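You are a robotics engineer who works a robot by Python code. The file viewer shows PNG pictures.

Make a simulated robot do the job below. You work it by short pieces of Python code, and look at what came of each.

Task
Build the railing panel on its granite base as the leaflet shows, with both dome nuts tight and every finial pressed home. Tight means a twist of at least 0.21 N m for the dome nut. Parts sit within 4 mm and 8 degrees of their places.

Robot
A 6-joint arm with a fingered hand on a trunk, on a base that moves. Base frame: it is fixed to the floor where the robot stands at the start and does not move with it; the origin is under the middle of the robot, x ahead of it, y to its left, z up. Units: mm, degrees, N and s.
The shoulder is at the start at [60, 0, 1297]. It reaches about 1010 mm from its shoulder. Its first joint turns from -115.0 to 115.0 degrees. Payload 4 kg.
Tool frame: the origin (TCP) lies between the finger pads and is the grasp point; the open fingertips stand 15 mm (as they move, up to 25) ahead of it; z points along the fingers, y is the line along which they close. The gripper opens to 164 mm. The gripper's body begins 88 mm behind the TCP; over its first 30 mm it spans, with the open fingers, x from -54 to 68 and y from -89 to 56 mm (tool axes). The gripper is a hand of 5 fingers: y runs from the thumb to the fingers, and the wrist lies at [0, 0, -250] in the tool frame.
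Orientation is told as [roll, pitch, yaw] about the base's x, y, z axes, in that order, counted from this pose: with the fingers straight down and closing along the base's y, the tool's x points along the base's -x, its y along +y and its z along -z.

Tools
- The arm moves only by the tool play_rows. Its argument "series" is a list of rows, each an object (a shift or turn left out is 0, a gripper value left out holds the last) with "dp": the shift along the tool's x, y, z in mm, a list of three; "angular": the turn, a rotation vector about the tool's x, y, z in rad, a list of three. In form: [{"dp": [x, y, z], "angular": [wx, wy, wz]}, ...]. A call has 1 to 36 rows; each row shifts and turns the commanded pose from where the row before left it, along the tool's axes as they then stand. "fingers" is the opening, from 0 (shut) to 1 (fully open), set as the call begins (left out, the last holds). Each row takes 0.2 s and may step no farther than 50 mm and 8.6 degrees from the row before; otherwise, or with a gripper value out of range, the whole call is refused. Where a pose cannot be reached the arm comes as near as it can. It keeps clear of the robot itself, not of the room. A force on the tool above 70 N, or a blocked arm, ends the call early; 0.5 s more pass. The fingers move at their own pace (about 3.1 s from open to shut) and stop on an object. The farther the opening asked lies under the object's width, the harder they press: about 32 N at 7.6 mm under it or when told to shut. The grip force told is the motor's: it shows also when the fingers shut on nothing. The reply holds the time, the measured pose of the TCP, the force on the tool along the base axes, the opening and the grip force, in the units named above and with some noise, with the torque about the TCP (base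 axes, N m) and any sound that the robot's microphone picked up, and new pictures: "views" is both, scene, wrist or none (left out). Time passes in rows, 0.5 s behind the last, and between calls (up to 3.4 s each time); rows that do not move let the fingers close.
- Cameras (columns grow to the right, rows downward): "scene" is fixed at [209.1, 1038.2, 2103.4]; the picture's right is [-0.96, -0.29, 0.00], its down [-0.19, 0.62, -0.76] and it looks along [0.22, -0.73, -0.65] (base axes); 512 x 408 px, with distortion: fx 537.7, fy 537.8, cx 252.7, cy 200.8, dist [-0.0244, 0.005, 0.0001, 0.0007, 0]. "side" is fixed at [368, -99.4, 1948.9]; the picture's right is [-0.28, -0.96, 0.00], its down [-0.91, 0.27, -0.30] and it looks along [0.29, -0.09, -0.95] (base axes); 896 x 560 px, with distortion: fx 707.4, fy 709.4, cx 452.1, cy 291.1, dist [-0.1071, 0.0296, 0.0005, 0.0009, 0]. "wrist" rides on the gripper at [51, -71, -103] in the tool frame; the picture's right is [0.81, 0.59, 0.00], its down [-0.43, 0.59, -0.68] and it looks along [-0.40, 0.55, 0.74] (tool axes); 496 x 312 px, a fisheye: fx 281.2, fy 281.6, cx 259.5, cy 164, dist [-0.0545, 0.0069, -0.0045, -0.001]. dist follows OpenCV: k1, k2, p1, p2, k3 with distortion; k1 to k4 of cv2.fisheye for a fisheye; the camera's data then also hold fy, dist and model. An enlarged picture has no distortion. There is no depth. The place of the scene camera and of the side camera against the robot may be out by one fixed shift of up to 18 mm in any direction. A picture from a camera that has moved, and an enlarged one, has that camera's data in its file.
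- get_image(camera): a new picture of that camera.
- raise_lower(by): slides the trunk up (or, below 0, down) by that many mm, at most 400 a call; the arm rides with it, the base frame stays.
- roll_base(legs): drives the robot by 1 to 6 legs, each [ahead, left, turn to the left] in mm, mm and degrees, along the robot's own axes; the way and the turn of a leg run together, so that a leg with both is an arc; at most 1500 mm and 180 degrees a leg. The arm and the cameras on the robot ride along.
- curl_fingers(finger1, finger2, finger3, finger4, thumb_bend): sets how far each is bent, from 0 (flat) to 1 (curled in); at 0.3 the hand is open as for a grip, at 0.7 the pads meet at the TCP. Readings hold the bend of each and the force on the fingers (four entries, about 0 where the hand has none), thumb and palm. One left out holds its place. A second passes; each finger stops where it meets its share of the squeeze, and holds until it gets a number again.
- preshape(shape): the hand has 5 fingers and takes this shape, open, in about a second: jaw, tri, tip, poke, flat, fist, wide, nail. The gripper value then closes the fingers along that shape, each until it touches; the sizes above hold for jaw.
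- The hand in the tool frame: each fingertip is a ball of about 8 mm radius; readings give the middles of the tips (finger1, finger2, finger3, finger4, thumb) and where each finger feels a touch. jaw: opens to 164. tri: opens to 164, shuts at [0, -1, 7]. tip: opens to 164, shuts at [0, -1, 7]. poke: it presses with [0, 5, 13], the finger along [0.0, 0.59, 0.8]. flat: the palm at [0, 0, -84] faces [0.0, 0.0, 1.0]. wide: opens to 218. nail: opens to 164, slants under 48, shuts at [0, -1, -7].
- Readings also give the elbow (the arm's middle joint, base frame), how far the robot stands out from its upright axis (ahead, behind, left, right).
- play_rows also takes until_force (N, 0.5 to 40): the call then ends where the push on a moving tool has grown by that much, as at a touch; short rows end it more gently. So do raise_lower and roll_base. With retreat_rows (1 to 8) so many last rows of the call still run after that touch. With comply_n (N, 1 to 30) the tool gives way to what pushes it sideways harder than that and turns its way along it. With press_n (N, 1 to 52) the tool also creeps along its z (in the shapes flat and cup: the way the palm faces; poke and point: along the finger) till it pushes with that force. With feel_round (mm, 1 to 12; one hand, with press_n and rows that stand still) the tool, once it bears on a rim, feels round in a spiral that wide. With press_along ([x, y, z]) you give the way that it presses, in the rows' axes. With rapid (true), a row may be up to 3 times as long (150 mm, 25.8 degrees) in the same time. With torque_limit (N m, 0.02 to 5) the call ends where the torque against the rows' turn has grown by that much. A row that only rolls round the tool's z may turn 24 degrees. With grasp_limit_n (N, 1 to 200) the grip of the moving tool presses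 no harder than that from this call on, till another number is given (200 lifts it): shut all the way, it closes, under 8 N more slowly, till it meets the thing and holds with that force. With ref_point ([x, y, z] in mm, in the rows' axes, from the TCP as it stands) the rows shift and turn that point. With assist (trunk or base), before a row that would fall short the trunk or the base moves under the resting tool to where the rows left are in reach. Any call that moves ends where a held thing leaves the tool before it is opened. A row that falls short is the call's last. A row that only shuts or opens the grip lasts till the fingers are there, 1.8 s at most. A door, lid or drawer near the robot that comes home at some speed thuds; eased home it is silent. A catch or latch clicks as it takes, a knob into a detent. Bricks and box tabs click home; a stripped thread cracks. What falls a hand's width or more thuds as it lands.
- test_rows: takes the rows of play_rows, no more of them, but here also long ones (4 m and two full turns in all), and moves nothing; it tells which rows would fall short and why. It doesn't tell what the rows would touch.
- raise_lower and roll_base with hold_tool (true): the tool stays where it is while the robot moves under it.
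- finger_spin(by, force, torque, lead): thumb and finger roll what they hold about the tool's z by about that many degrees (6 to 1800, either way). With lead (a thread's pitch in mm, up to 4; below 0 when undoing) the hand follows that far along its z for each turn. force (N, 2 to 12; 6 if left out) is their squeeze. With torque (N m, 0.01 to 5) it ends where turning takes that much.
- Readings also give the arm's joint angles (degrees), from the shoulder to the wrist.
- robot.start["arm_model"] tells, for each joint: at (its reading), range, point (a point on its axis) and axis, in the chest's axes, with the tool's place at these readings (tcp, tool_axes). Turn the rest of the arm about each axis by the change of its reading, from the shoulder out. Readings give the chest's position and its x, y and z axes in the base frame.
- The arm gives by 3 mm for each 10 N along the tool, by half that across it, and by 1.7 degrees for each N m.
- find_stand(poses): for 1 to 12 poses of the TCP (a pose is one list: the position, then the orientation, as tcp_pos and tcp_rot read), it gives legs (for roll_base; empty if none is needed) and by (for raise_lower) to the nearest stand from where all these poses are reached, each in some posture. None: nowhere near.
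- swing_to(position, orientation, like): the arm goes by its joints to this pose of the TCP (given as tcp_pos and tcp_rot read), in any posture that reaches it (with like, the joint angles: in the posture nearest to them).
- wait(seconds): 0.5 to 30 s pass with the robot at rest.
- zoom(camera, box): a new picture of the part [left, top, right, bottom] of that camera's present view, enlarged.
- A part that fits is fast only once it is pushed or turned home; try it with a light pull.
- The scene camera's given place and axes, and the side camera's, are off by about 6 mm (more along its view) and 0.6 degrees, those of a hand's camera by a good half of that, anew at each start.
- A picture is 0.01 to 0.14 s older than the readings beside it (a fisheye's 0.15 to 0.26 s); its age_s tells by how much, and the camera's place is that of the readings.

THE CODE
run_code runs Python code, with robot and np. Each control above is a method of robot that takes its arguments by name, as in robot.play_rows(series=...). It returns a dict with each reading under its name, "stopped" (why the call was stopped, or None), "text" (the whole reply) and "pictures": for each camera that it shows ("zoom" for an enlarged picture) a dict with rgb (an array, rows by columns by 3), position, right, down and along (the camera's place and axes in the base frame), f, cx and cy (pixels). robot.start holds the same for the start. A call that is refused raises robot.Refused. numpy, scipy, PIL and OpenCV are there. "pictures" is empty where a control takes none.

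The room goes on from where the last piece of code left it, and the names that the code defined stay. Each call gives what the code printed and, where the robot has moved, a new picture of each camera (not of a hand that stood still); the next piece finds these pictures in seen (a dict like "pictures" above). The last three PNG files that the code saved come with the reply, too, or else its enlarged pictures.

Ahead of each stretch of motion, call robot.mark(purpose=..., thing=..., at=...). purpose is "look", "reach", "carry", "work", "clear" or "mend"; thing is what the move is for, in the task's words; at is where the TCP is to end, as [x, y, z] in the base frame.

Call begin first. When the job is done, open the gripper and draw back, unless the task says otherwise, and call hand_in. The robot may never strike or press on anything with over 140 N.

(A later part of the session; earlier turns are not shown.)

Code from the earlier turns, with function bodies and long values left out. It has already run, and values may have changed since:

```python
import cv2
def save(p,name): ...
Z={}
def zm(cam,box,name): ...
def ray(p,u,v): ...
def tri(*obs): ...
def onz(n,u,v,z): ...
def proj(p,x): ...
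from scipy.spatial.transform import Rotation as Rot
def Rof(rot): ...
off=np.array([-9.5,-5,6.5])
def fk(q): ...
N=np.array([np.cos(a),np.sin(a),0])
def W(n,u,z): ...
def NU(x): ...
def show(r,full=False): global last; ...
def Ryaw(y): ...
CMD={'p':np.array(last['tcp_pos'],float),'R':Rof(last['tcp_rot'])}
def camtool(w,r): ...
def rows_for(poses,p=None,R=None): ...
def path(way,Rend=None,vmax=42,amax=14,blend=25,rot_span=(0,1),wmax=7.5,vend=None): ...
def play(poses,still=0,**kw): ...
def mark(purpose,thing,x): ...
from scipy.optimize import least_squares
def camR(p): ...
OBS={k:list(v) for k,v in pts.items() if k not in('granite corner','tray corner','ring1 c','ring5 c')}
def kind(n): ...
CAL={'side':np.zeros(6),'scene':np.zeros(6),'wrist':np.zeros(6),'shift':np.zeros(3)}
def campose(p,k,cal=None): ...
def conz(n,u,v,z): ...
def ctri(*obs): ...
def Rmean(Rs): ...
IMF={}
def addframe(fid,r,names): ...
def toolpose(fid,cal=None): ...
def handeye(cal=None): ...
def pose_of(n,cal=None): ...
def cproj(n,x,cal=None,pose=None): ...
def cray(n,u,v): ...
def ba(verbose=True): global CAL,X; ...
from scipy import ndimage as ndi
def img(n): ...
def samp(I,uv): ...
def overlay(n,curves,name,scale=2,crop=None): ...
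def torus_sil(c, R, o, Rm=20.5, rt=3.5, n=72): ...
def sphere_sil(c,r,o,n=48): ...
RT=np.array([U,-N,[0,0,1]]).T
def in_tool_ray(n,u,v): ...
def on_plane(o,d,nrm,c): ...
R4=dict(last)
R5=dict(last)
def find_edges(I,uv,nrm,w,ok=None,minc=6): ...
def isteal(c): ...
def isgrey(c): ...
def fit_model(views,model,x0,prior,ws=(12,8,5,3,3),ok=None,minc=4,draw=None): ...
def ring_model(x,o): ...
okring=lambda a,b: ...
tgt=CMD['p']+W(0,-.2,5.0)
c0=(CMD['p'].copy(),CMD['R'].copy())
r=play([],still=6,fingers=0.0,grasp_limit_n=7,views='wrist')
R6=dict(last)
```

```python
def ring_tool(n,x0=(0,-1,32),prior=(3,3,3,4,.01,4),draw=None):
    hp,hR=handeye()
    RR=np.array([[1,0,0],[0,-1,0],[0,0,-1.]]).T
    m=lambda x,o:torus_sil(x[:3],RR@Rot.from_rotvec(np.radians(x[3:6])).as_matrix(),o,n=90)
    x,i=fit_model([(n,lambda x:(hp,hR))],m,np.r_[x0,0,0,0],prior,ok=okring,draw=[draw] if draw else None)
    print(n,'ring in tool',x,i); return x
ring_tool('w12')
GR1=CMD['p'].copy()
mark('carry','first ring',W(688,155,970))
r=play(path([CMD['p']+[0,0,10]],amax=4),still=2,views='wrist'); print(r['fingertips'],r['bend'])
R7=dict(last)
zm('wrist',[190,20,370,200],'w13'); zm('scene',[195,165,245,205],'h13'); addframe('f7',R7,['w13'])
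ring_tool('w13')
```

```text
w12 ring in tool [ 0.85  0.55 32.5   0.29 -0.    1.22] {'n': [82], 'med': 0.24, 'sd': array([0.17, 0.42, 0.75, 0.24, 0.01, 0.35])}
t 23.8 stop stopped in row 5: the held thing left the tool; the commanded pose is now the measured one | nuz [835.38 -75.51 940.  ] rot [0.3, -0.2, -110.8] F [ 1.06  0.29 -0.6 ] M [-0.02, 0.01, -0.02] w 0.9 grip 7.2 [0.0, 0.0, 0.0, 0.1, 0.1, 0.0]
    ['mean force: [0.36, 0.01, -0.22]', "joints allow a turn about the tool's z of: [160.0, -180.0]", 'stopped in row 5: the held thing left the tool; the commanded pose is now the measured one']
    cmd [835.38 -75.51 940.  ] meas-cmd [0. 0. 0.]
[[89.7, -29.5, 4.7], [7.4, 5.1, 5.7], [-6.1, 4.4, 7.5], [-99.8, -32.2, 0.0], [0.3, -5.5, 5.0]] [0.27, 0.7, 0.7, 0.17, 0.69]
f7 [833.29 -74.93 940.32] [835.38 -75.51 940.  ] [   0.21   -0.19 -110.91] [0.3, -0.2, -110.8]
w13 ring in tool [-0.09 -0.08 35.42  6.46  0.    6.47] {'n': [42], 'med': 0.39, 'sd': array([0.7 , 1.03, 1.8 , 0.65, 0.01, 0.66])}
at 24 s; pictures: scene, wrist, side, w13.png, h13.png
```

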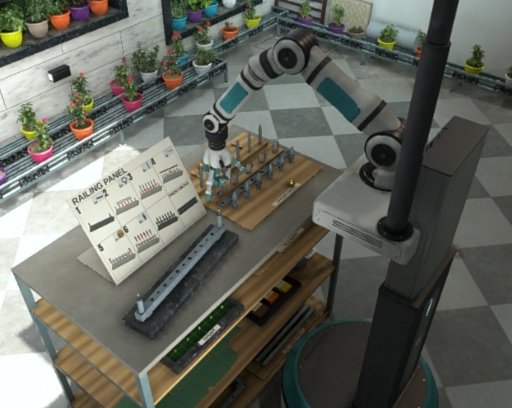

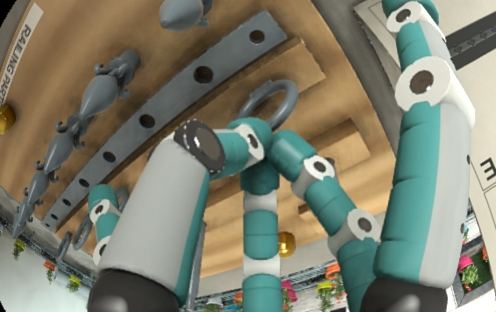

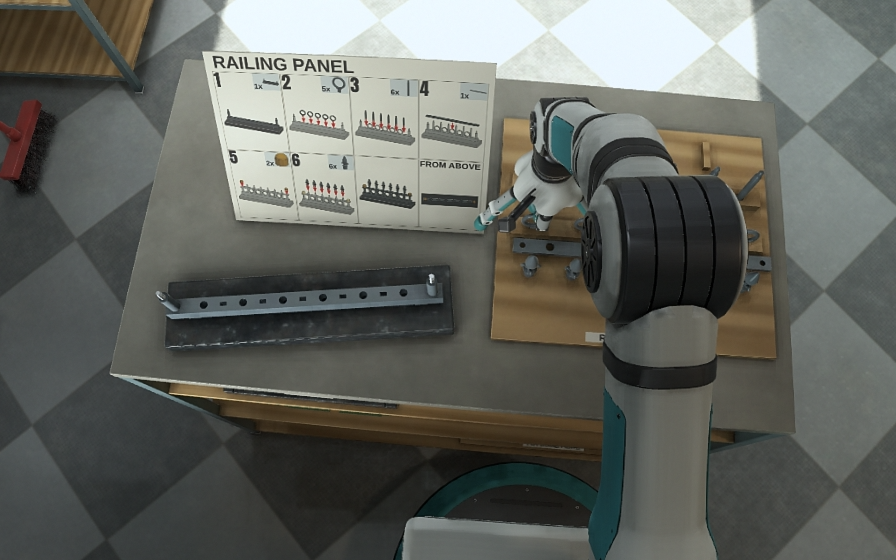

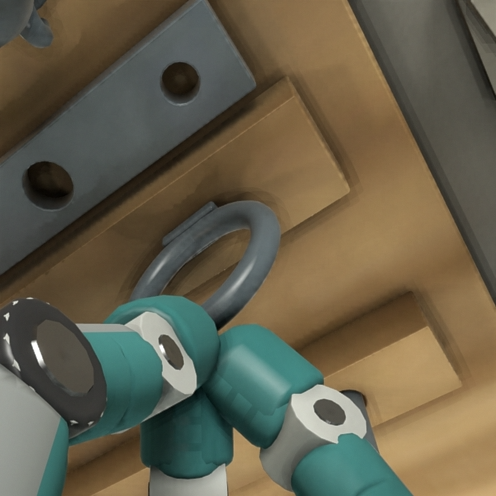

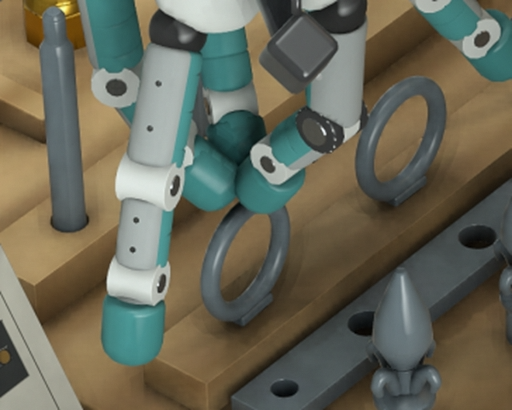

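```python
for n,z in (('w10',28),('w12',32),('w13',43)): ring_tool(n,(0,0,z),prior=(3,3,3,.3,.01,3))
# slot and hole sizes on the base, and the tab
zb=X['hole6'][2]
for n,c in (('b2',[(448,252),(490,250),(490,274),(449,277)]),('b2',[(208,267),(248,264),(249,289),(208,292)]),('b1',[(423,251),(463,249),(463,273),(423,275)])):
    q=np.array([conz(n,*uv,zb) for uv in c]); print(np.linalg.norm(q-np.roll(q,1,0),axis=1))
overlay('b2',[],'o1.png',scale=6,crop=(430,215,630,300)); overlay('w8',[],'o2.png',scale=6,crop=(160,85,300,215)); overlay('l1',[],'o3.png',scale=6,crop=(745,85,850,195))
```

```text
w10 ring in tool [-0.35  1.09 27.76  0.27  0.    0.25] {'n': [102], 'med': 0.25, 'sd': array([0.13, 0.25, 0.41, 0.19, 0.01, 0.25])}
w12 ring in tool [ 0.86  0.53 32.46  0.25 -0.    1.21] {'n': [83], 'med': 0.24, 'sd': array([0.17, 0.42, 0.75, 0.25, 0.01, 0.36])}
w13 ring in tool [ 0.89  0.71 43.02  0.07 -0.    3.82] {'n': [99], 'med': 0.22, 'sd': array([0.16, 0.34, 0.72, 0.18, 0.01, 0.24])}
[ 6.77 10.83  6.48 10.57]
[ 6.74 10.31  6.76 10.54]
[ 6.66 10.57  6.66 10.55]
at 24 s; pictures: o1.png, o2.png, o3.png
```

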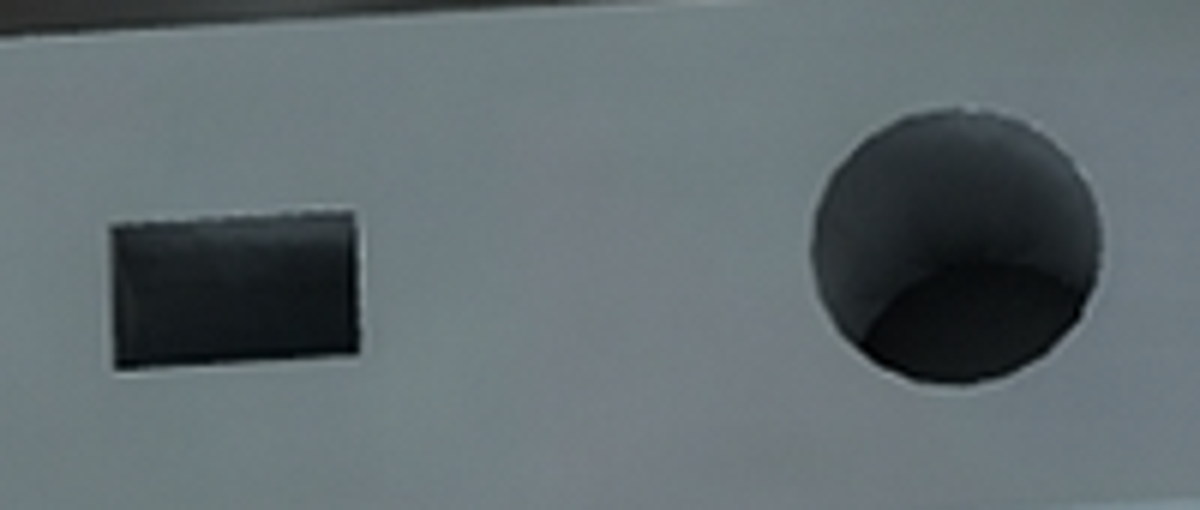

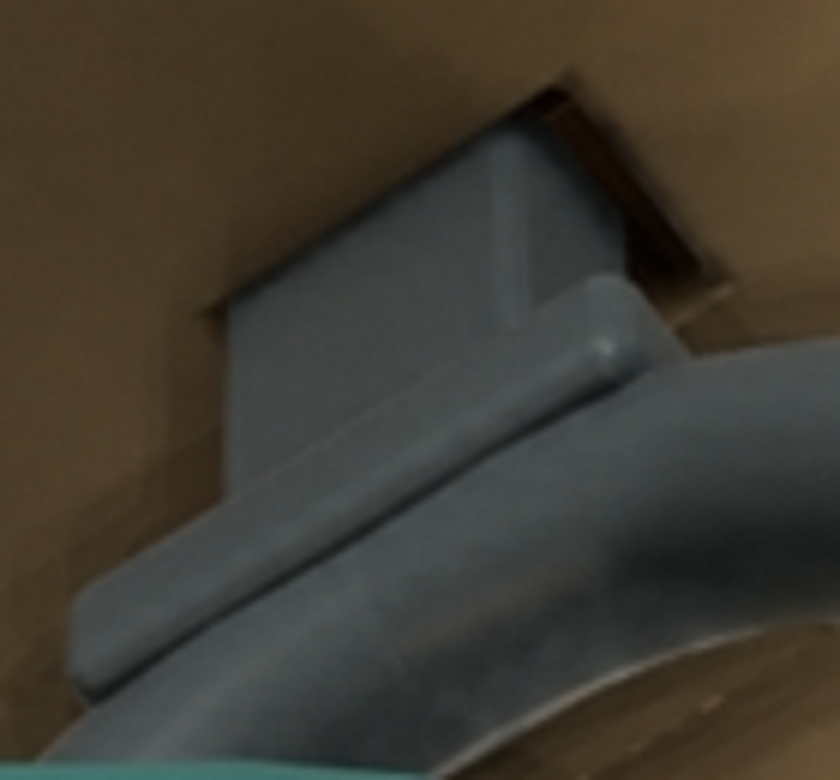

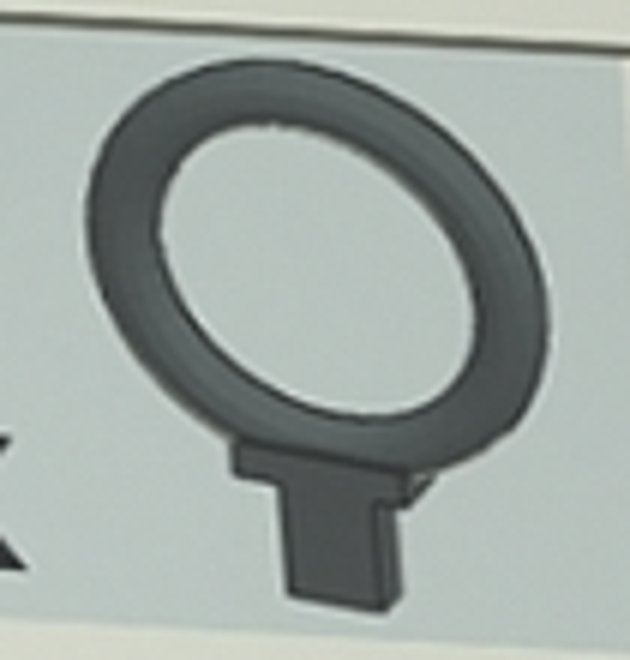

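```python
tgt=CMD['p']+CMD['R']@np.array([.5,0,13.5])
mark('mend','first ring',tgt)
c0=(CMD['p'].copy(),CMD['R'].copy())
r=play([c0]+path([tgt],amax=4),fingers=0.12); print(r['fingertips'],r['bend'])
r=play([],still=2,fingers=0.055,views='wrist'); print(r['fingertips'],r['bend'])
zm('wrist',[190,20,370,200],'w14'); addframe('f8',last,['w14']); ring_tool('w14',(0,0,29.5))
```

```text
t 25.8 stop None | nuz [834.69 -75.66 926.1 ] rot [0.3, -0.2, -110.8] F [-0.53 -0.3   0.  ] M [-0.03, 0.0, 0.0] w 19.7 grip 0.0 [0.1, 0.1, 0.1, 0.1, 0.0, 0.0]
    ["joints allow a turn about the tool's z of: [160.0, -180.0]"]
    cmd [835.38 -75.01 926.5 ] meas-cmd [-0.69 -0.65 -0.4 ]
[[112.0, -36.6, -11.2], [10.9, 14.3, 6.3], [-9.8, 15.1, 7.5], [-113.2, -36.4, -11.0], [-0.1, -18.1, 6.8]] [0.0, 0.65, 0.65, 0.0, 0.65]
t 27.0 stop None | nuz [834.63 -75.79 926.2 ] rot [0.3, -0.2, -110.8] F [0.5  0.94 0.4 ] M [-0.01, 0.0, 0.01] w 9.0 grip 0.0 [0.0, 0.0, 0.0, 0.1, 0.1, 0.1]
    ['mean force: [-0.19, 0.05, 0.02]', "joints allow a turn about the tool's z of: [160.0, -180.0]"]
    cmd [835.38 -75.01 926.5 ] meas-cmd [-0.75 -0.78 -0.3 ]
[[113.2, -35.6, -10.9], [7.8, 9.7, 7.7], [-7.5, 9.7, 6.5], [-111.1, -36.9, -8.3], [0.3, -11.8, 5.8]] [0.0, 0.68, 0.68, 0.0, 0.68]
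f8 [833.22 -74.14 928.63] [834.63 -75.79 926.2 ] [   0.09   -0.13 -110.78] [0.3, -0.2, -110.8]
w14 ring in tool [-0.17  1.68 31.73  1.   -0.    0.69] {'n': [83], 'med': 0.19, 'sd': array([0.13, 0.32, 0.5 , 0.22, 0.01, 0.38])}
at 27 s; pictures: scene, wrist, side, w14.png
```

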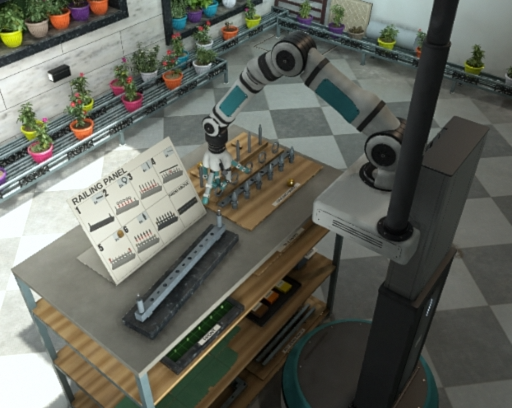

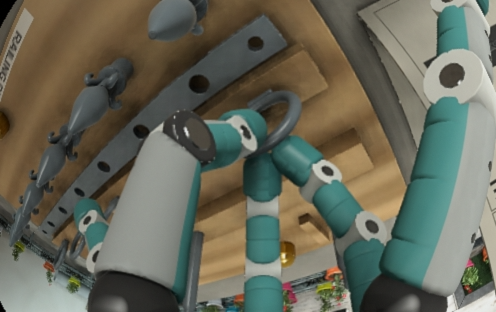

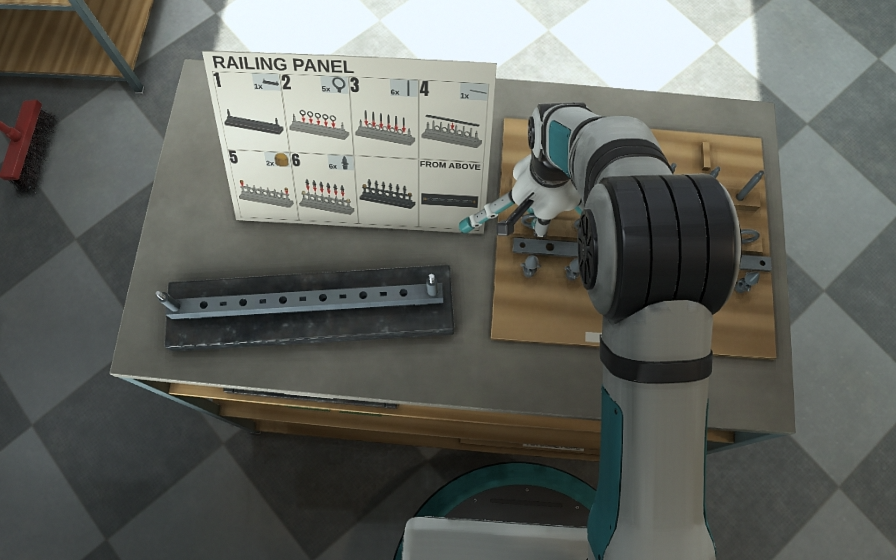

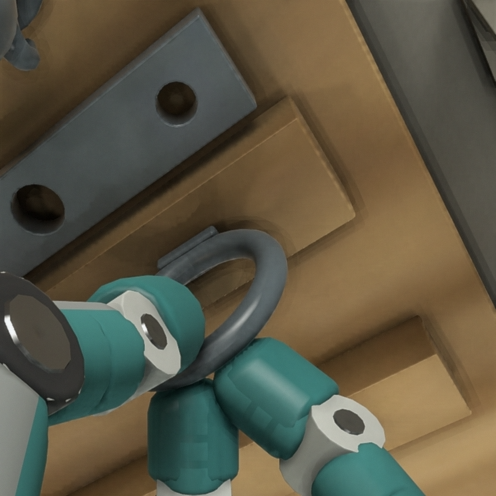

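```python
r=play([],still=3,fingers=0.025,grasp_limit_n=7,views='wrist'); print(r['fingertips'],r['bend'])
zm('wrist',[190,20,370,200],'w15'); addframe('f9',last,['w15']); ring_tool('w15',(0,0,29.5))
zm('scene',[195,165,245,205],'h15')
```

```text
t 28.5 stop None | nuz [834.76 -75.85 926.1 ] rot [0.3, -0.2, -110.8] F [ 0.6  -0.74 -0.1 ] M [-0.02, 0.01, -0.06] w 6.4 grip 6.8 [0.0, 4.6, 4.0, 0.1, 5.4, 0.0]
    ['mean force: [0.17, -0.05, 0.16]', 'touch: [-, [3.3, 3.3, 7.4], [-4.1, 4.6, 7.4], -, [-0.1, -3.7, 7.0]]', "joints allow a turn about the tool's z of: [160.0, -180.0]"]
    cmd [835.38 -75.01 926.5 ] meas-cmd [-0.62 -0.84 -0.4 ]
[[99.7, -32.0, -0.1], [6.8, 7.4, 5.2], [-6.1, 8.3, 5.6], [-98.1, -32.1, 1.5], [-0.7, -9.7, 6.9]] [0.17, 0.69, 0.69, 0.19, 0.68]
f9 [833.33 -74.11 928.56] [834.76 -75.85 926.1 ] [   0.1    -0.14 -110.78] [0.3, -0.2, -110.8]
w15 ring in tool [-0.19  1.43 31.46  0.95 -0.    1.36] {'n': [87], 'med': 0.26, 'sd': array([0.17, 0.43, 0.74, 0.25, 0.01, 0.36])}
at 29 s; pictures: scene, wrist, side, w15.png, h15.png
```

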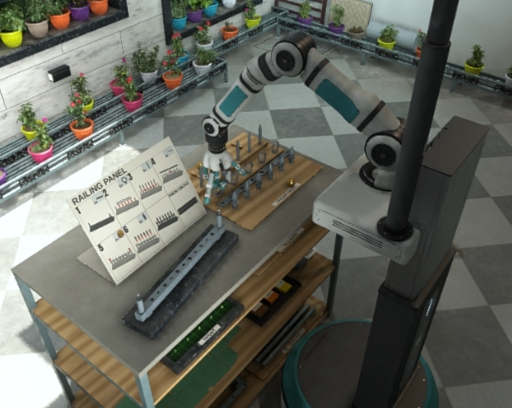

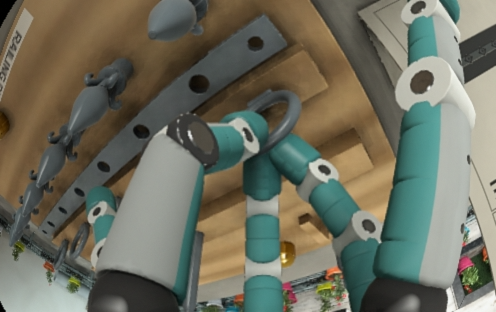

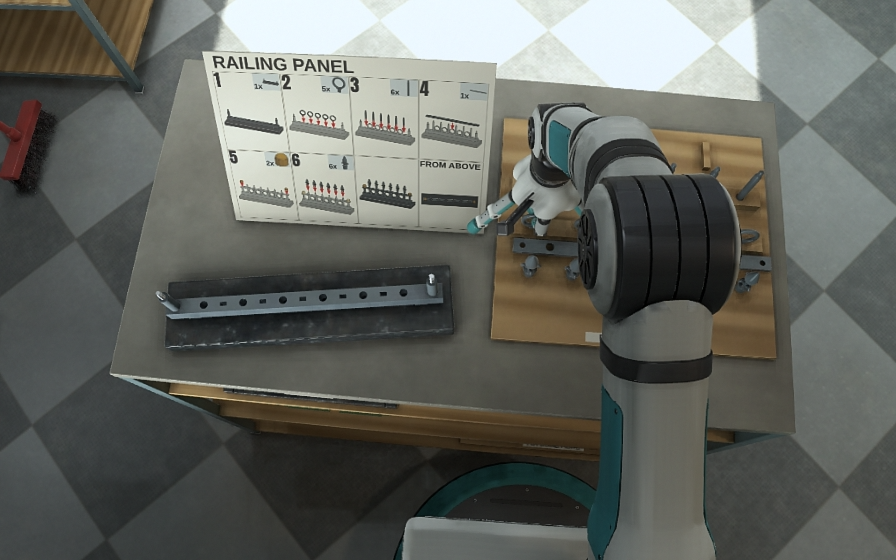

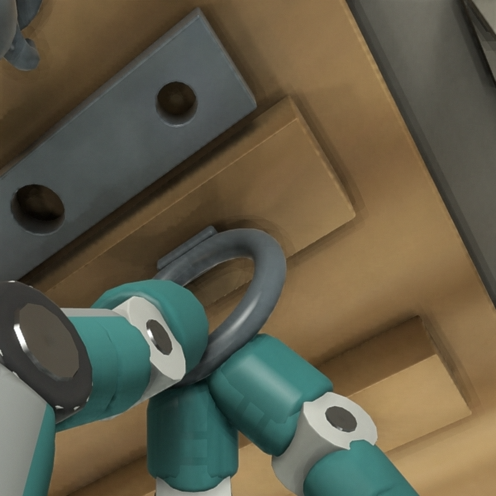

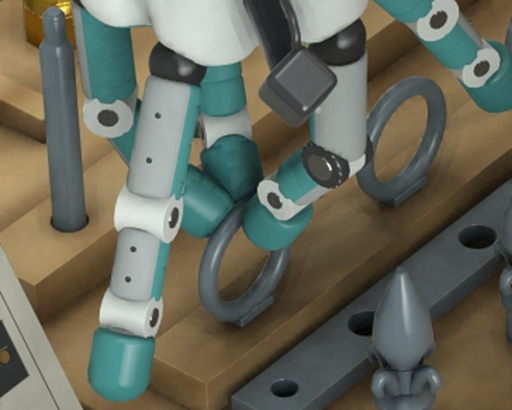

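```python
GR1=CMD['p'].copy()
mark('carry','first ring',W(688,155,970))
r=play(path([CMD['p']+[0,0,10]],amax=4),still=2,views='wrist'); print(r['fingertips'],r['bend'])
zm('wrist',[190,20,370,200],'w16'); zm('scene',[195,165,245,205],'h16'); addframe('f10',last,['w16'])
ring_tool('w16',(0,1,31))
```

```text
t 29.9 stop None | nuz [832.56 -75.39 934.7 ] rot [0.3, -0.2, -110.8] F [ 0.52 -0.23  0.  ] M [-0.01, -0.01, -0.02] w 6.4 grip 7.2 [0.0, 4.5, 3.9, 0.0, 5.2, 0.0]
    ['mean force: [0.24, 0.12, -0.64]', 'touch: [-, [4.1, 4.0, 6.6], [-2.6, 4.3, 6.9], -, [0.4, -4.8, 6.8]]', "joints allow a turn about the tool's z of: [160.0, -180.0]"]
    cmd [835.38 -75.01 936.5 ] meas-cmd [-2.82 -0.39 -1.8 ]
[[88.3, -28.9, 4.7], [6.8, 7.4, 5.2], [-6.1, 8.3, 5.6], [-90.4, -28.5, 5.4], [-0.7, -9.7, 6.9]] [0.27, 0.69, 0.69, 0.26, 0.68]
f10 [831.39 -74.3  936.14] [832.56 -75.39 934.7 ] [   0.05   -0.19 -110.83] [0.3, -0.2, -110.8]
w16 ring in tool [-0.29  2.23 32.46  0.27 -0.    2.05] {'n': [82], 'med': 0.24, 'sd': array([0.24, 0.68, 1.17, 0.27, 0.01, 0.48])}
at 30 s; pictures: scene, wrist, side, w16.png, h16.png
```

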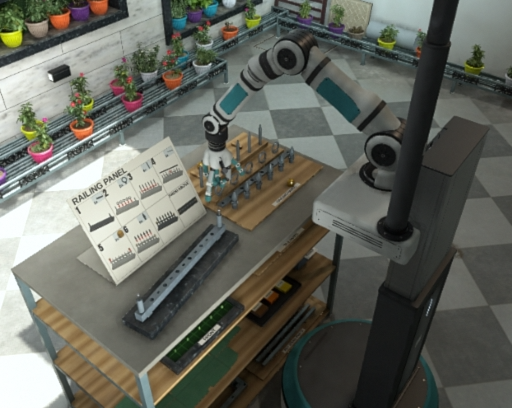

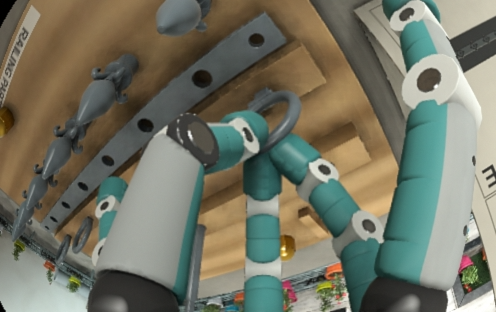

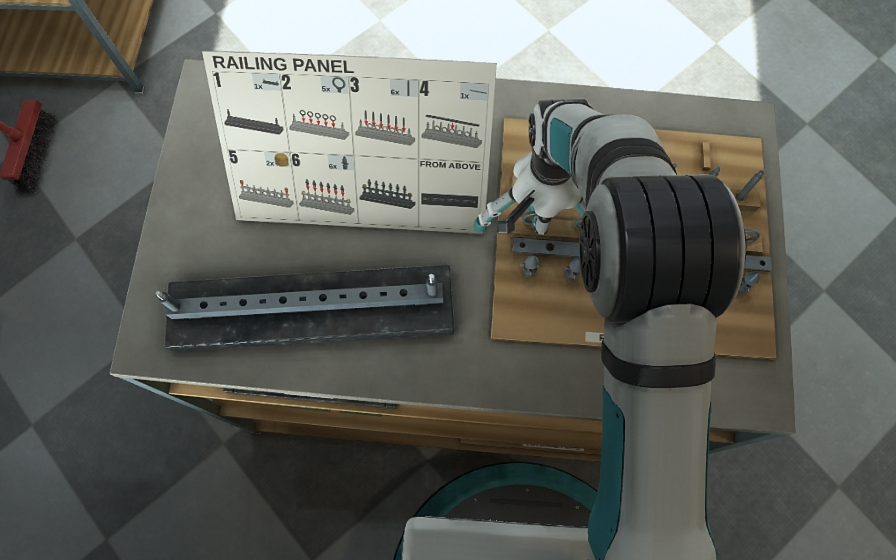

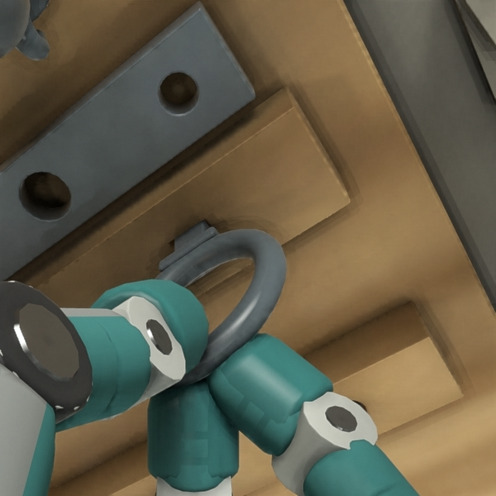

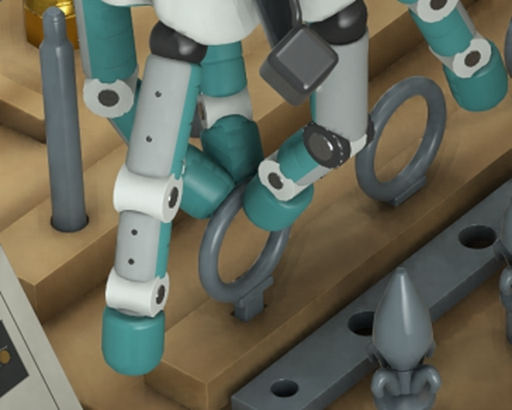

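```python
r=play(path([CMD['p']+[0,0,2]],amax=2),still=3,fingers=0.0,grasp_limit_n=14,views='wrist'); print(r['fingertips'],r['bend'])
zm('wrist',[190,20,370,200],'w17'); addframe('f11',last,['w17'])
ring_tool('w17',(0,1,31))
for k in ('hole6','hole5','hole4','hole1','slot5','studR top','studL top'): print(k,NU(X[k]))
```

```text
t 31.0 stop None | nuz [833.55 -74.91 937.  ] rot [0.3, -0.2, -110.8] F [ 0.01 -0.32 -0.7 ] M [-0.04, -0.01, 0.0] w 6.1 grip 13.3 [0.0, 7.3, 6.7, 0.0, 10.3, 0.0]
    ['mean force: [0.32, -0.18, -0.41]', 'touch: [-, [3.9, 2.6, 6.9], [-2.1, 2.6, 6.2], -, [0.0, -4.2, 6.7]]', "joints allow a turn about the tool's z of: [160.0, -180.0]"]
    cmd [835.38 -75.01 938.5 ] meas-cmd [-1.83  0.1  -1.5 ]
[[88.3, -28.9, 4.7], [5.1, 8.0, 6.3], [-4.6, 6.8, 4.8], [-89.5, -28.1, 5.5], [-0.2, -8.3, 5.8]] [0.27, 0.7, 0.7, 0.27, 0.68]
f11 [833.36 -73.83 937.65] [833.55 -74.91 937.  ] [   0.2    -0.11 -110.82] [0.3, -0.2, -110.8]
w17 ring in tool [-0.26  1.96 33.41  1.36 -0.    0.83] {'n': [78], 'med': 0.2, 'sd': array([0.2 , 0.56, 0.94, 0.28, 0.01, 0.48])}
hole6 [691.63 125.76 915.25]
hole5 [683.35 187.2  915.24]
hole4 [674.87 248.64 915.24]
hole1 [649.7  432.87 915.25]
slot5 [687.5  156.58 915.24]
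studR top [697.94  81.13 984.12]
studL top [643.69 477.48 984.13]
at 31 s; pictures: scene, wrist, side, w17.png
```

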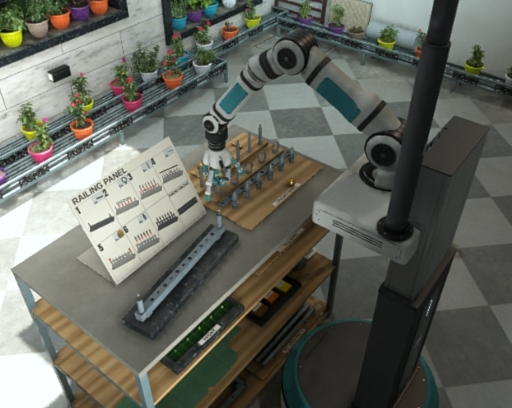

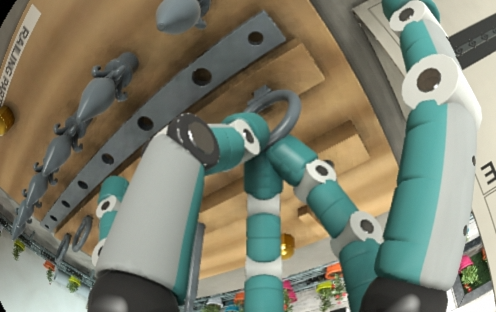

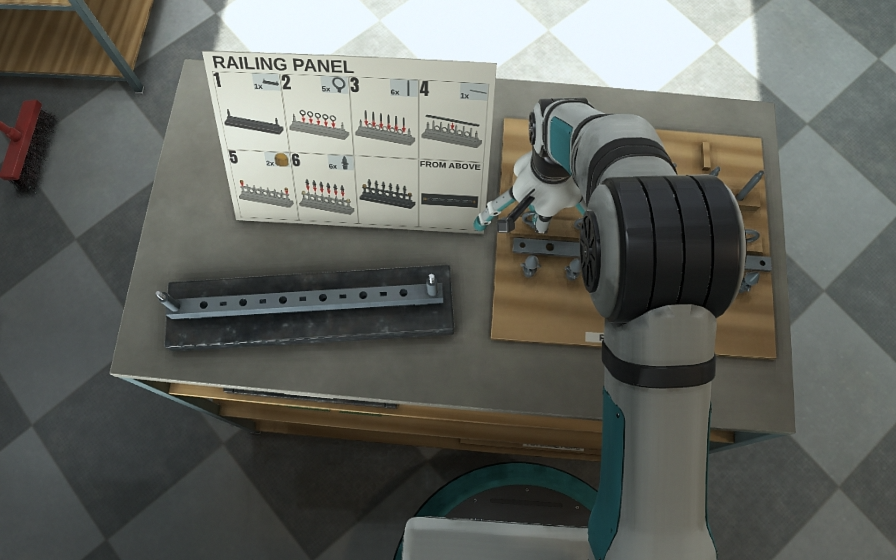

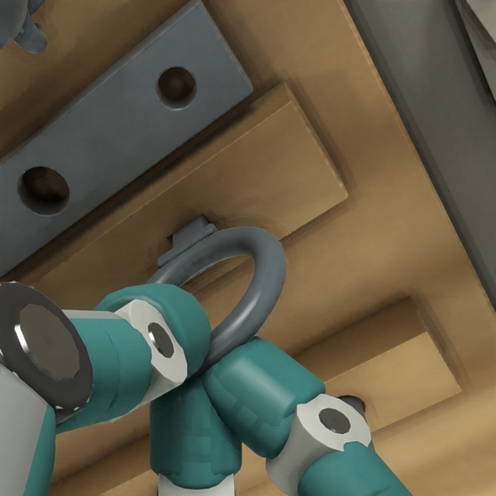

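```python
r=show(robot.wait(seconds=2.0)); print(r['fingertips'])
zm('wrist',[190,20,370,200],'w18'); addframe('f12',last,['w18'])
ring_tool('w18',(0,1,31))
def shift(n1,n2,box):
    a=cv2.cvtColor(np.asarray(Z[n1]['rgb']),cv2.COLOR_RGB2GRAY).astype(np.float32); b=cv2.cvtColor(np.asarray(Z[n2]['rgb']),cv2.COLOR_RGB2GRAY).astype(np.float32)
    x0,y0,x1,y1=box; m=12
    c=cv2.matchTemplate(b[y0-m:y1+m,x0-m:x1+m],a[y0:y1,x0:x1],cv2.TM_CCOEFF_NORMED); j,i=np.unravel_index(c.argmax(),c.shape)
    def sub(a,b,c): return .5*(a-c)/(a-2*b+c)
    return np.array([i-m+sub(*c[j,i-1:i+2]),j-m+sub(*c[j-1:j+2,i])]),c.max()
for a,b in (('w15','w16'),('w16','w17'),('w17','w18')): print(a,b,shift(a,b,(235,218,295,320)),shift(a,b,(150,240,200,275)))
```

```text
t 33.0 stop None | nuz [833.55 -74.91 937.1 ] rot [0.3, -0.2, -110.8] F [-0.19 -0.07 -1.  ] M [-0.01, 0.02, -0.02] w 6.3 grip 14.0 [0.1, 7.4, 6.4, 0.0, 11.2, 0.0]
    ['mean force: [0.33, -0.12, -0.08]', 'touch: [-, [4.2, 3.3, 7.0], [-3.1, 3.3, 8.4], -, [0.6, -4.4, 6.5]]']
[[88.3, -28.9, 4.7], [6.1, 7.3, 6.7], [-4.6, 6.8, 4.8], [-89.5, -28.1, 5.5], [-0.8, -10.5, 6.7]]
f12 [833.33 -73.74 937.66] [833.55 -74.91 937.1 ] [   0.2    -0.12 -110.82] [0.3, -0.2, -110.8]
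w18 ring in tool [-0.43  2.55 34.76  1.46 -0.    1.64] {'n': [82], 'med': 0.25, 'sd': array([0.22, 0.55, 1.02, 0.31, 0.01, 0.39])}
w15 w16 (array([-0.3 , -0.35]), np.float32(0.8795042)) (array([-0.05,  1.94]), np.float32(0.8547904))
w16 w17 (array([ 0.61, -2.46]), np.float32(0.9382239)) (array([-1.93, -3.07]), np.float32(0.9664532))
w17 w18 (array([-1.15, -0.46]), np.float32(0.9829989)) (array([-0.28, -0.23]), np.float32(0.98078275))
at 33 s; pictures: scene, wrist, side, w18.png
```

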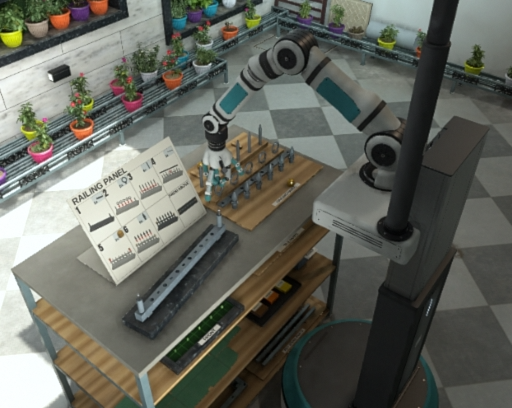

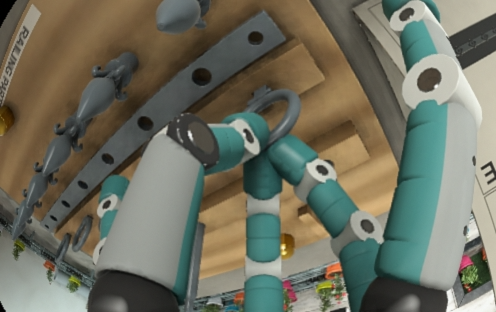

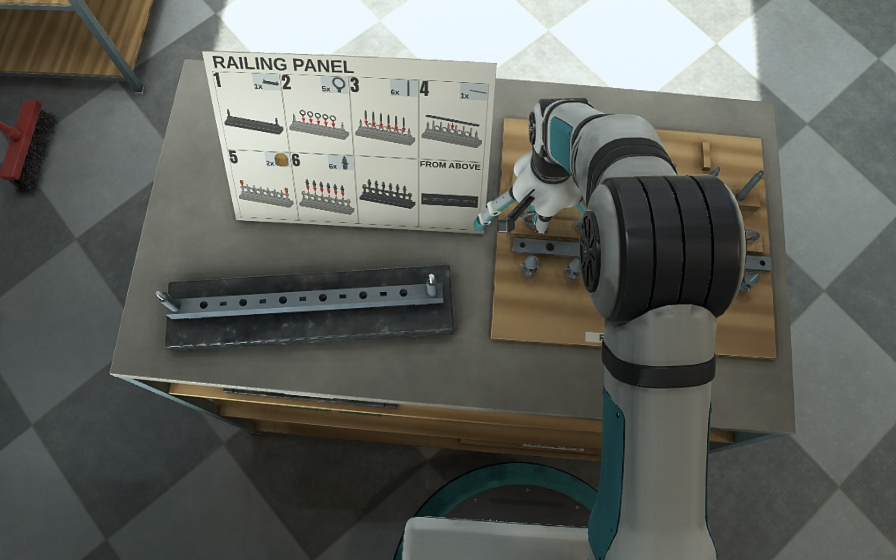

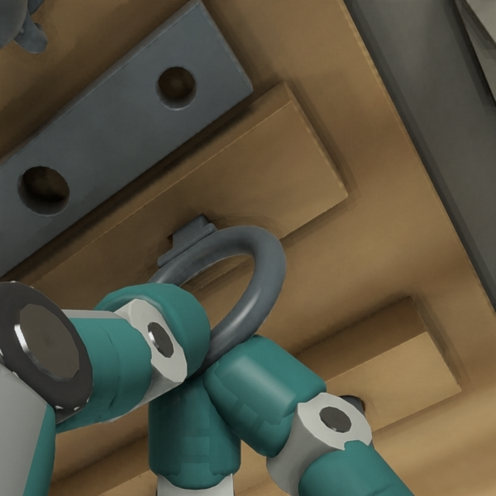

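```python
d=X['hole1']-X['hole6']; d[2]=0; SB=d/np.linalg.norm(d); TB=np.array([SB[1],-SB[0],0]); B0=(X['hole1']+X['hole6'])/2
YB=np.degrees(np.arctan2(SB[1],SB[0]))-180; print(YB,NU(B0))
def BW(s,t,z): return B0+s*SB+t*TB+np.array([0,0,z])
def WB(x): x=np.array(x)-B0; return np.array([x@SB,x@TB,x[2]])
tgt=BW(-124,0,0); tgt[2]=993
mark('carry','first ring',tgt-[0,0,24])
p0=CMD['p']
r=play(path([p0+[0,0,75],W(765,70,1030),tgt+[0,0,35],tgt],Ryaw(YB),vmax=32,amax=8,blend=[45,60,25],rot_span=(.15,.85)),views='wrist'); print(r['fingertips'])
zm('wrist',[190,20,370,200],'w19'); zm('wrist',[140,0,400,160],'w20'); addframe('f13',last,['w19','w20'])
u,v=proj(robot.start['pictures']['scene'],BW(-124,0,20)-off); zm('scene',[int(u-40),int(v-36),int(u+45),int(v+32)],'h19')
ring_tool('w19',(0,1.5,32.5))
```

```text
-102.825197299616 [670.66 279.32 915.25]
t 34.2 stop stopped in row 4: the held thing left the tool; the commanded pose is now the measured one | nuz [832.96 -74.17 963.  ] rot [0.2, -0.2, -110.8] F [ 0.68 -0.39 -0.4 ] M [-0.03, -0.02, -0.03] w 0.0 grip 8.7 [0.0, 0.0, 0.0, 0.0, 0.0, 0.0]
    ["joints allow a turn about the tool's z of: [160.0, -180.0]", 'stopped in row 4: the held thing left the tool; the commanded pose is now the measured one']
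    cmd [832.96 -74.17 963.  ] meas-cmd [0. 0. 0.]
[[112.1, -36.1, -9.2], [6.0, 6.3, 9.5], [-5.7, 7.4, 8.6], [-112.6, -35.6, -10.2], [-0.2, -6.8, 6.8]]
f13 [832.8  -72.44 964.44] [832.96 -74.17 963.  ] [   0.09   -0.03 -110.82] [0.2, -0.2, -110.8]
w19 ring in tool [-0.48  0.27 33.23  9.47 -0.   -0.66] {'n': [13], 'med': 0.36, 'sd': array([0.58, 1.39, 2.73, 0.86, 0.01, 1.01])}
at 34 s; pictures: scene, wrist, side, w19.png, w20.png, h19.png
```

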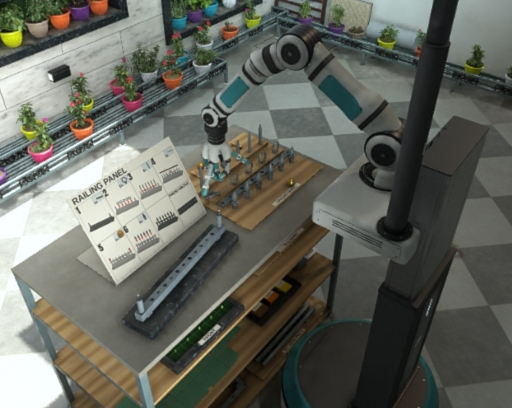

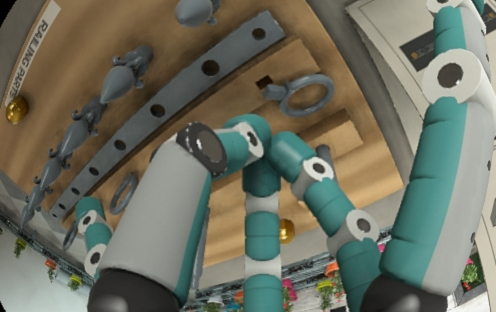

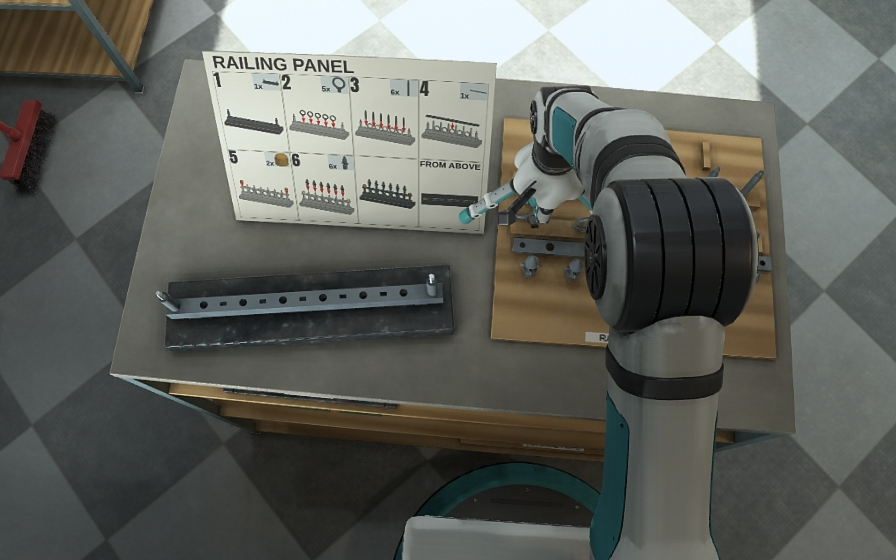

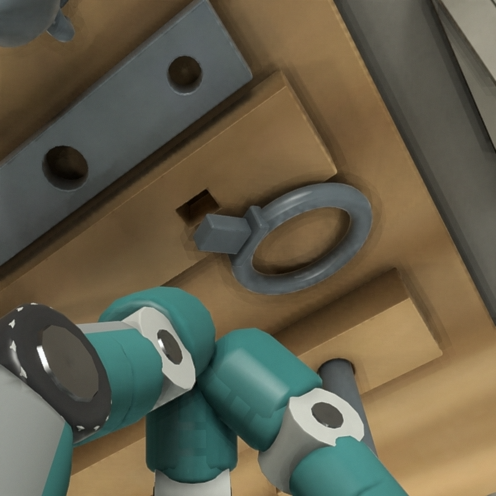

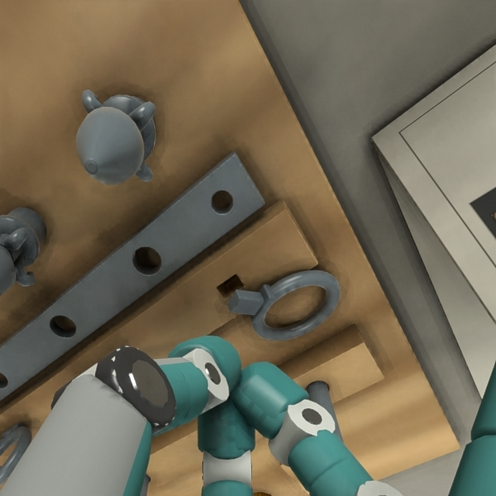

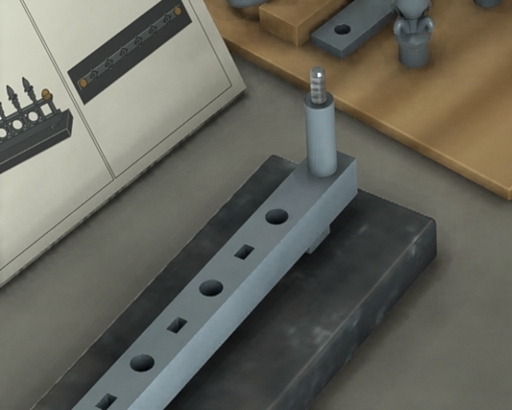

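```python
zm('scene',[190,165,240,205],'h20'); zm('side',[480,170,600,245],'h21'); zm('wrist',[245,55,345,135],'w21'); IMF['w21']='f13'
for k,uv in {'rail end L':(184.5,74),'rail h1':(66,167),'rail cFL':(252,76),'ringblock corner':(285,84),'rb FL':(337,175),'pb NL':(410,296),'pb FL':(443,354)}.items(): OBS[k].append(('w19',*uv))
OBS['fin1 tip'].append(('w20',91,166)); OBS['rail cNL'].append(('w20',234,154))
for k,uv in {'rail end L':(176,102),'rail h1':(38,208.5),'rail cNL':(198,9),'rail cFL':(257,104),'ringblock corner':(295,113),'rb FL':(356,216),'pb NL':(433,348),'pb FL':(470,413)}.items(): OBS[k].append(('w15',*uv))
def ex_touch(Xs,cal):
    p,R=toolpose('f9',cal); return (R.T@(Xs['ring1 c']-p)-[0,-.5,27.8])/np.array([1,.6,.6])
EXTRA=[ex_touch]
ba(False); print(CAL,handeye()[0]); 
for k in X: print(k,NU(X[k]))
```

```text
{'side': array([ 0.51,  0.23, -1.93,  0.12, -0.12,  0.03]), 'scene': array([0.57, 0.34, 1.92, 0.22, 0.01, 0.01]), 'wrist': array([-1.63, -1.34,  1.72,  0.37,  0.11,  0.1 ]), 'shift': array([-8.93, -7.06, -1.03]), 'f1': array([ 1.5 ,  0.92, -0.79,  0.03, -0.06, -0.05]), 'f2': array([ 0.27, -0.45,  1.09, -0.01, -0.01,  0.01]), 'f3': array([ 0.05, -0.58,  0.33,  0.  ,  0.03, -0.03]), 'f4': array([-0.42, -0.94, -0.1 , -0.01,  0.02,  0.  ]), 'f5': array([-0.21, -0.28,  0.05, -0.  ,  0.  ,  0.04]), 'f6': array([-0.,  0., -0.,  0.,  0.,  0.]), 'f7': array([-0., -0.,  0.,  0., -0.,  0.]), 'f8': array([0., 0., 0., 0., 0., 0.]), 'f9': array([ 0.11,  0.59,  0.27,  0.01, -0.04,  0.02]), 'f10': array([ 0.,  0., -0.,  0.,  0., -0.]), 'f11': array([ 0., -0.,  0.,  0.,  0., -0.]), 'f12': array([-0.,  0.,  0.,  0.,  0.,  0.]), 'f13': array([-3.25,  0.68, -1.13,  0.01,  0.06,  0.  ])} [  49.58  -71.81 -100.83]
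studR top [697.63  81.73 985.5 ]
hole6 [691.32 126.33 916.71]
slot5 [687.2  157.17 916.7 ]
hole5 [683.07 187.79 916.7 ]
hole4 [674.62 249.22 916.7 ]
hole1 [649.54 433.46 916.71]
studL top [643.58 478.09 985.51]
rail end L [802.49 -56.05 867.23]
rail end R [ 800.44 -455.99  867.22]
fin1 tip [758.42 -69.16 933.09]
fin6 tip [ 756.95 -418.95  933.1 ]
pick6 tip [ 912.38 -419.86  970.14]
pick6 hole [ 912.19 -419.41  878.82]
pick1 hole [913.58 -69.35 878.8 ]
pick1 tip [913.28 -69.33 971.57]
ringblock corner [818.15 -34.42 875.18]
pick2 hole [ 913.19 -139.49  878.82]
pick3 hole [ 912.71 -209.49  878.82]
rail h1 [ 802.2  -100.94  867.22]
rail cNL [790.07 -40.91 867.24]
rail cFL [813.67 -41.07 867.24]
rb FL [848.68 -34.45 875.17]
pb NL [897.86 -34.52 878.78]
pb FL [928.59 -34.74 878.84]
rail h4 [ 801.38 -286.98  867.23]
rail h3 [ 801.54 -225.16  867.23]
ring1 c [833.45 -74.29 899.03]
ring5 c [ 832.12 -414.19  899.02]
at 34 s; pictures: h20.png, h21.png, w21.png
```

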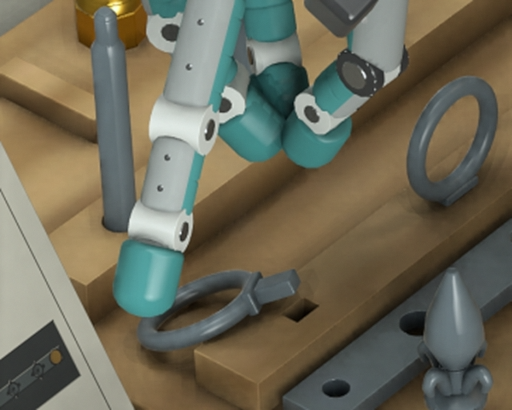

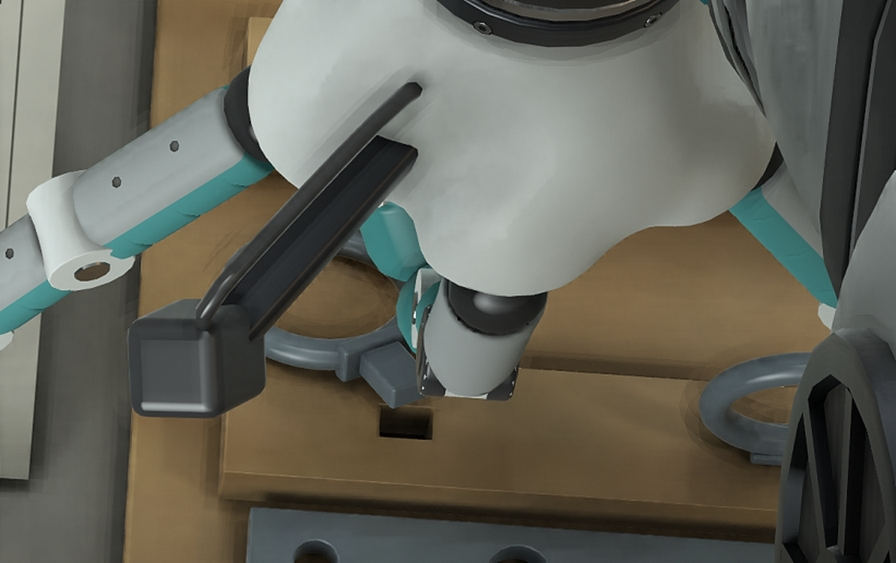

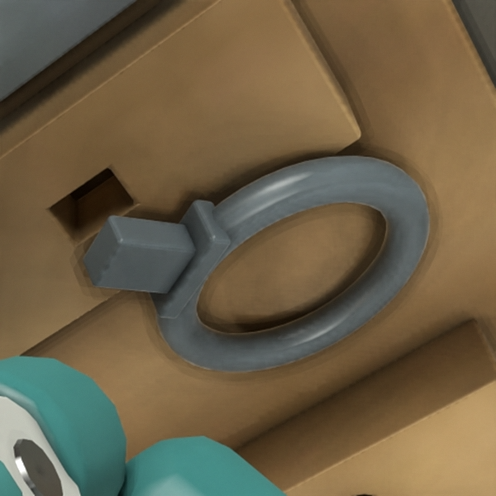

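```python
print(cproj('h21',X['ringblock corner'])[0],cproj('h21',X['rb FL'])[0],cproj('h20',X['rail end L'])[0],cproj('h20',X['rb FL'])[0])
c,e=ctri(('w21',293,265),('h20',203,309)); print(NU(c),e)
tt,e=ctri(('w21',102,252),('h20',296,280),('h21',408,393)); print('tab tip',NU(tt),e)
c=conz('w21',293,265,872); print(NU(c))
zax=(c-tt)/np.linalg.norm(c-tt); 
def frame_from(zax,up=np.array([0,0,1.])):
    y=up-(up@zax)*zax; y/=np.linalg.norm(y); return np.array([np.cross(y,zax),y,zax]).T
Rr0=frame_from(zax,np.array([0,0,1.])+.5*N)
m=lambda x,o:torus_sil(W(*x[:3]),Rr0@Rot.from_rotvec(np.radians(x[3:6])).as_matrix(),o,n=90)
x,i=fit_model(['w21','h20','h21'],m,np.r_[NU(c),0,0,0],[5,5,5,15,.01,15],ws=(30,20,12,8,5,3),ok=okring,draw=['o1.png','o2.png','o3.png']); print(x,i)
Rr=Rr0@Rot.from_rotvec(np.radians(x[3:6])).as_matrix(); Cr=W(*x[:3]); print([NU(Rr[:,j]) for j in range(3)])
```

```text
[223.77 473.75] [230.46 346.86] [335.47 388.43] [193.14 350.32]
[860.95 -53.51 875.34] 0.1307032495807912
tab tip [834.32 -73.21 889.14] 0.32827321994315334
[862.93 -54.   872.  ]
[863.6  -54.89 872.68  -2.06  -0.    -1.36] {'n': [84, 115, 55], 'med': 0.39, 'sd': array([0.07, 0.05, 0.12, 0.14, 0.01, 0.16])}
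[array([-0.46,  0.87,  0.2 ]), array([0.46, 0.04, 0.89]), array([ 0.76,  0.5 , -0.41])]
at 34 s; pictures: o1.png, o2.png, o3.png
```

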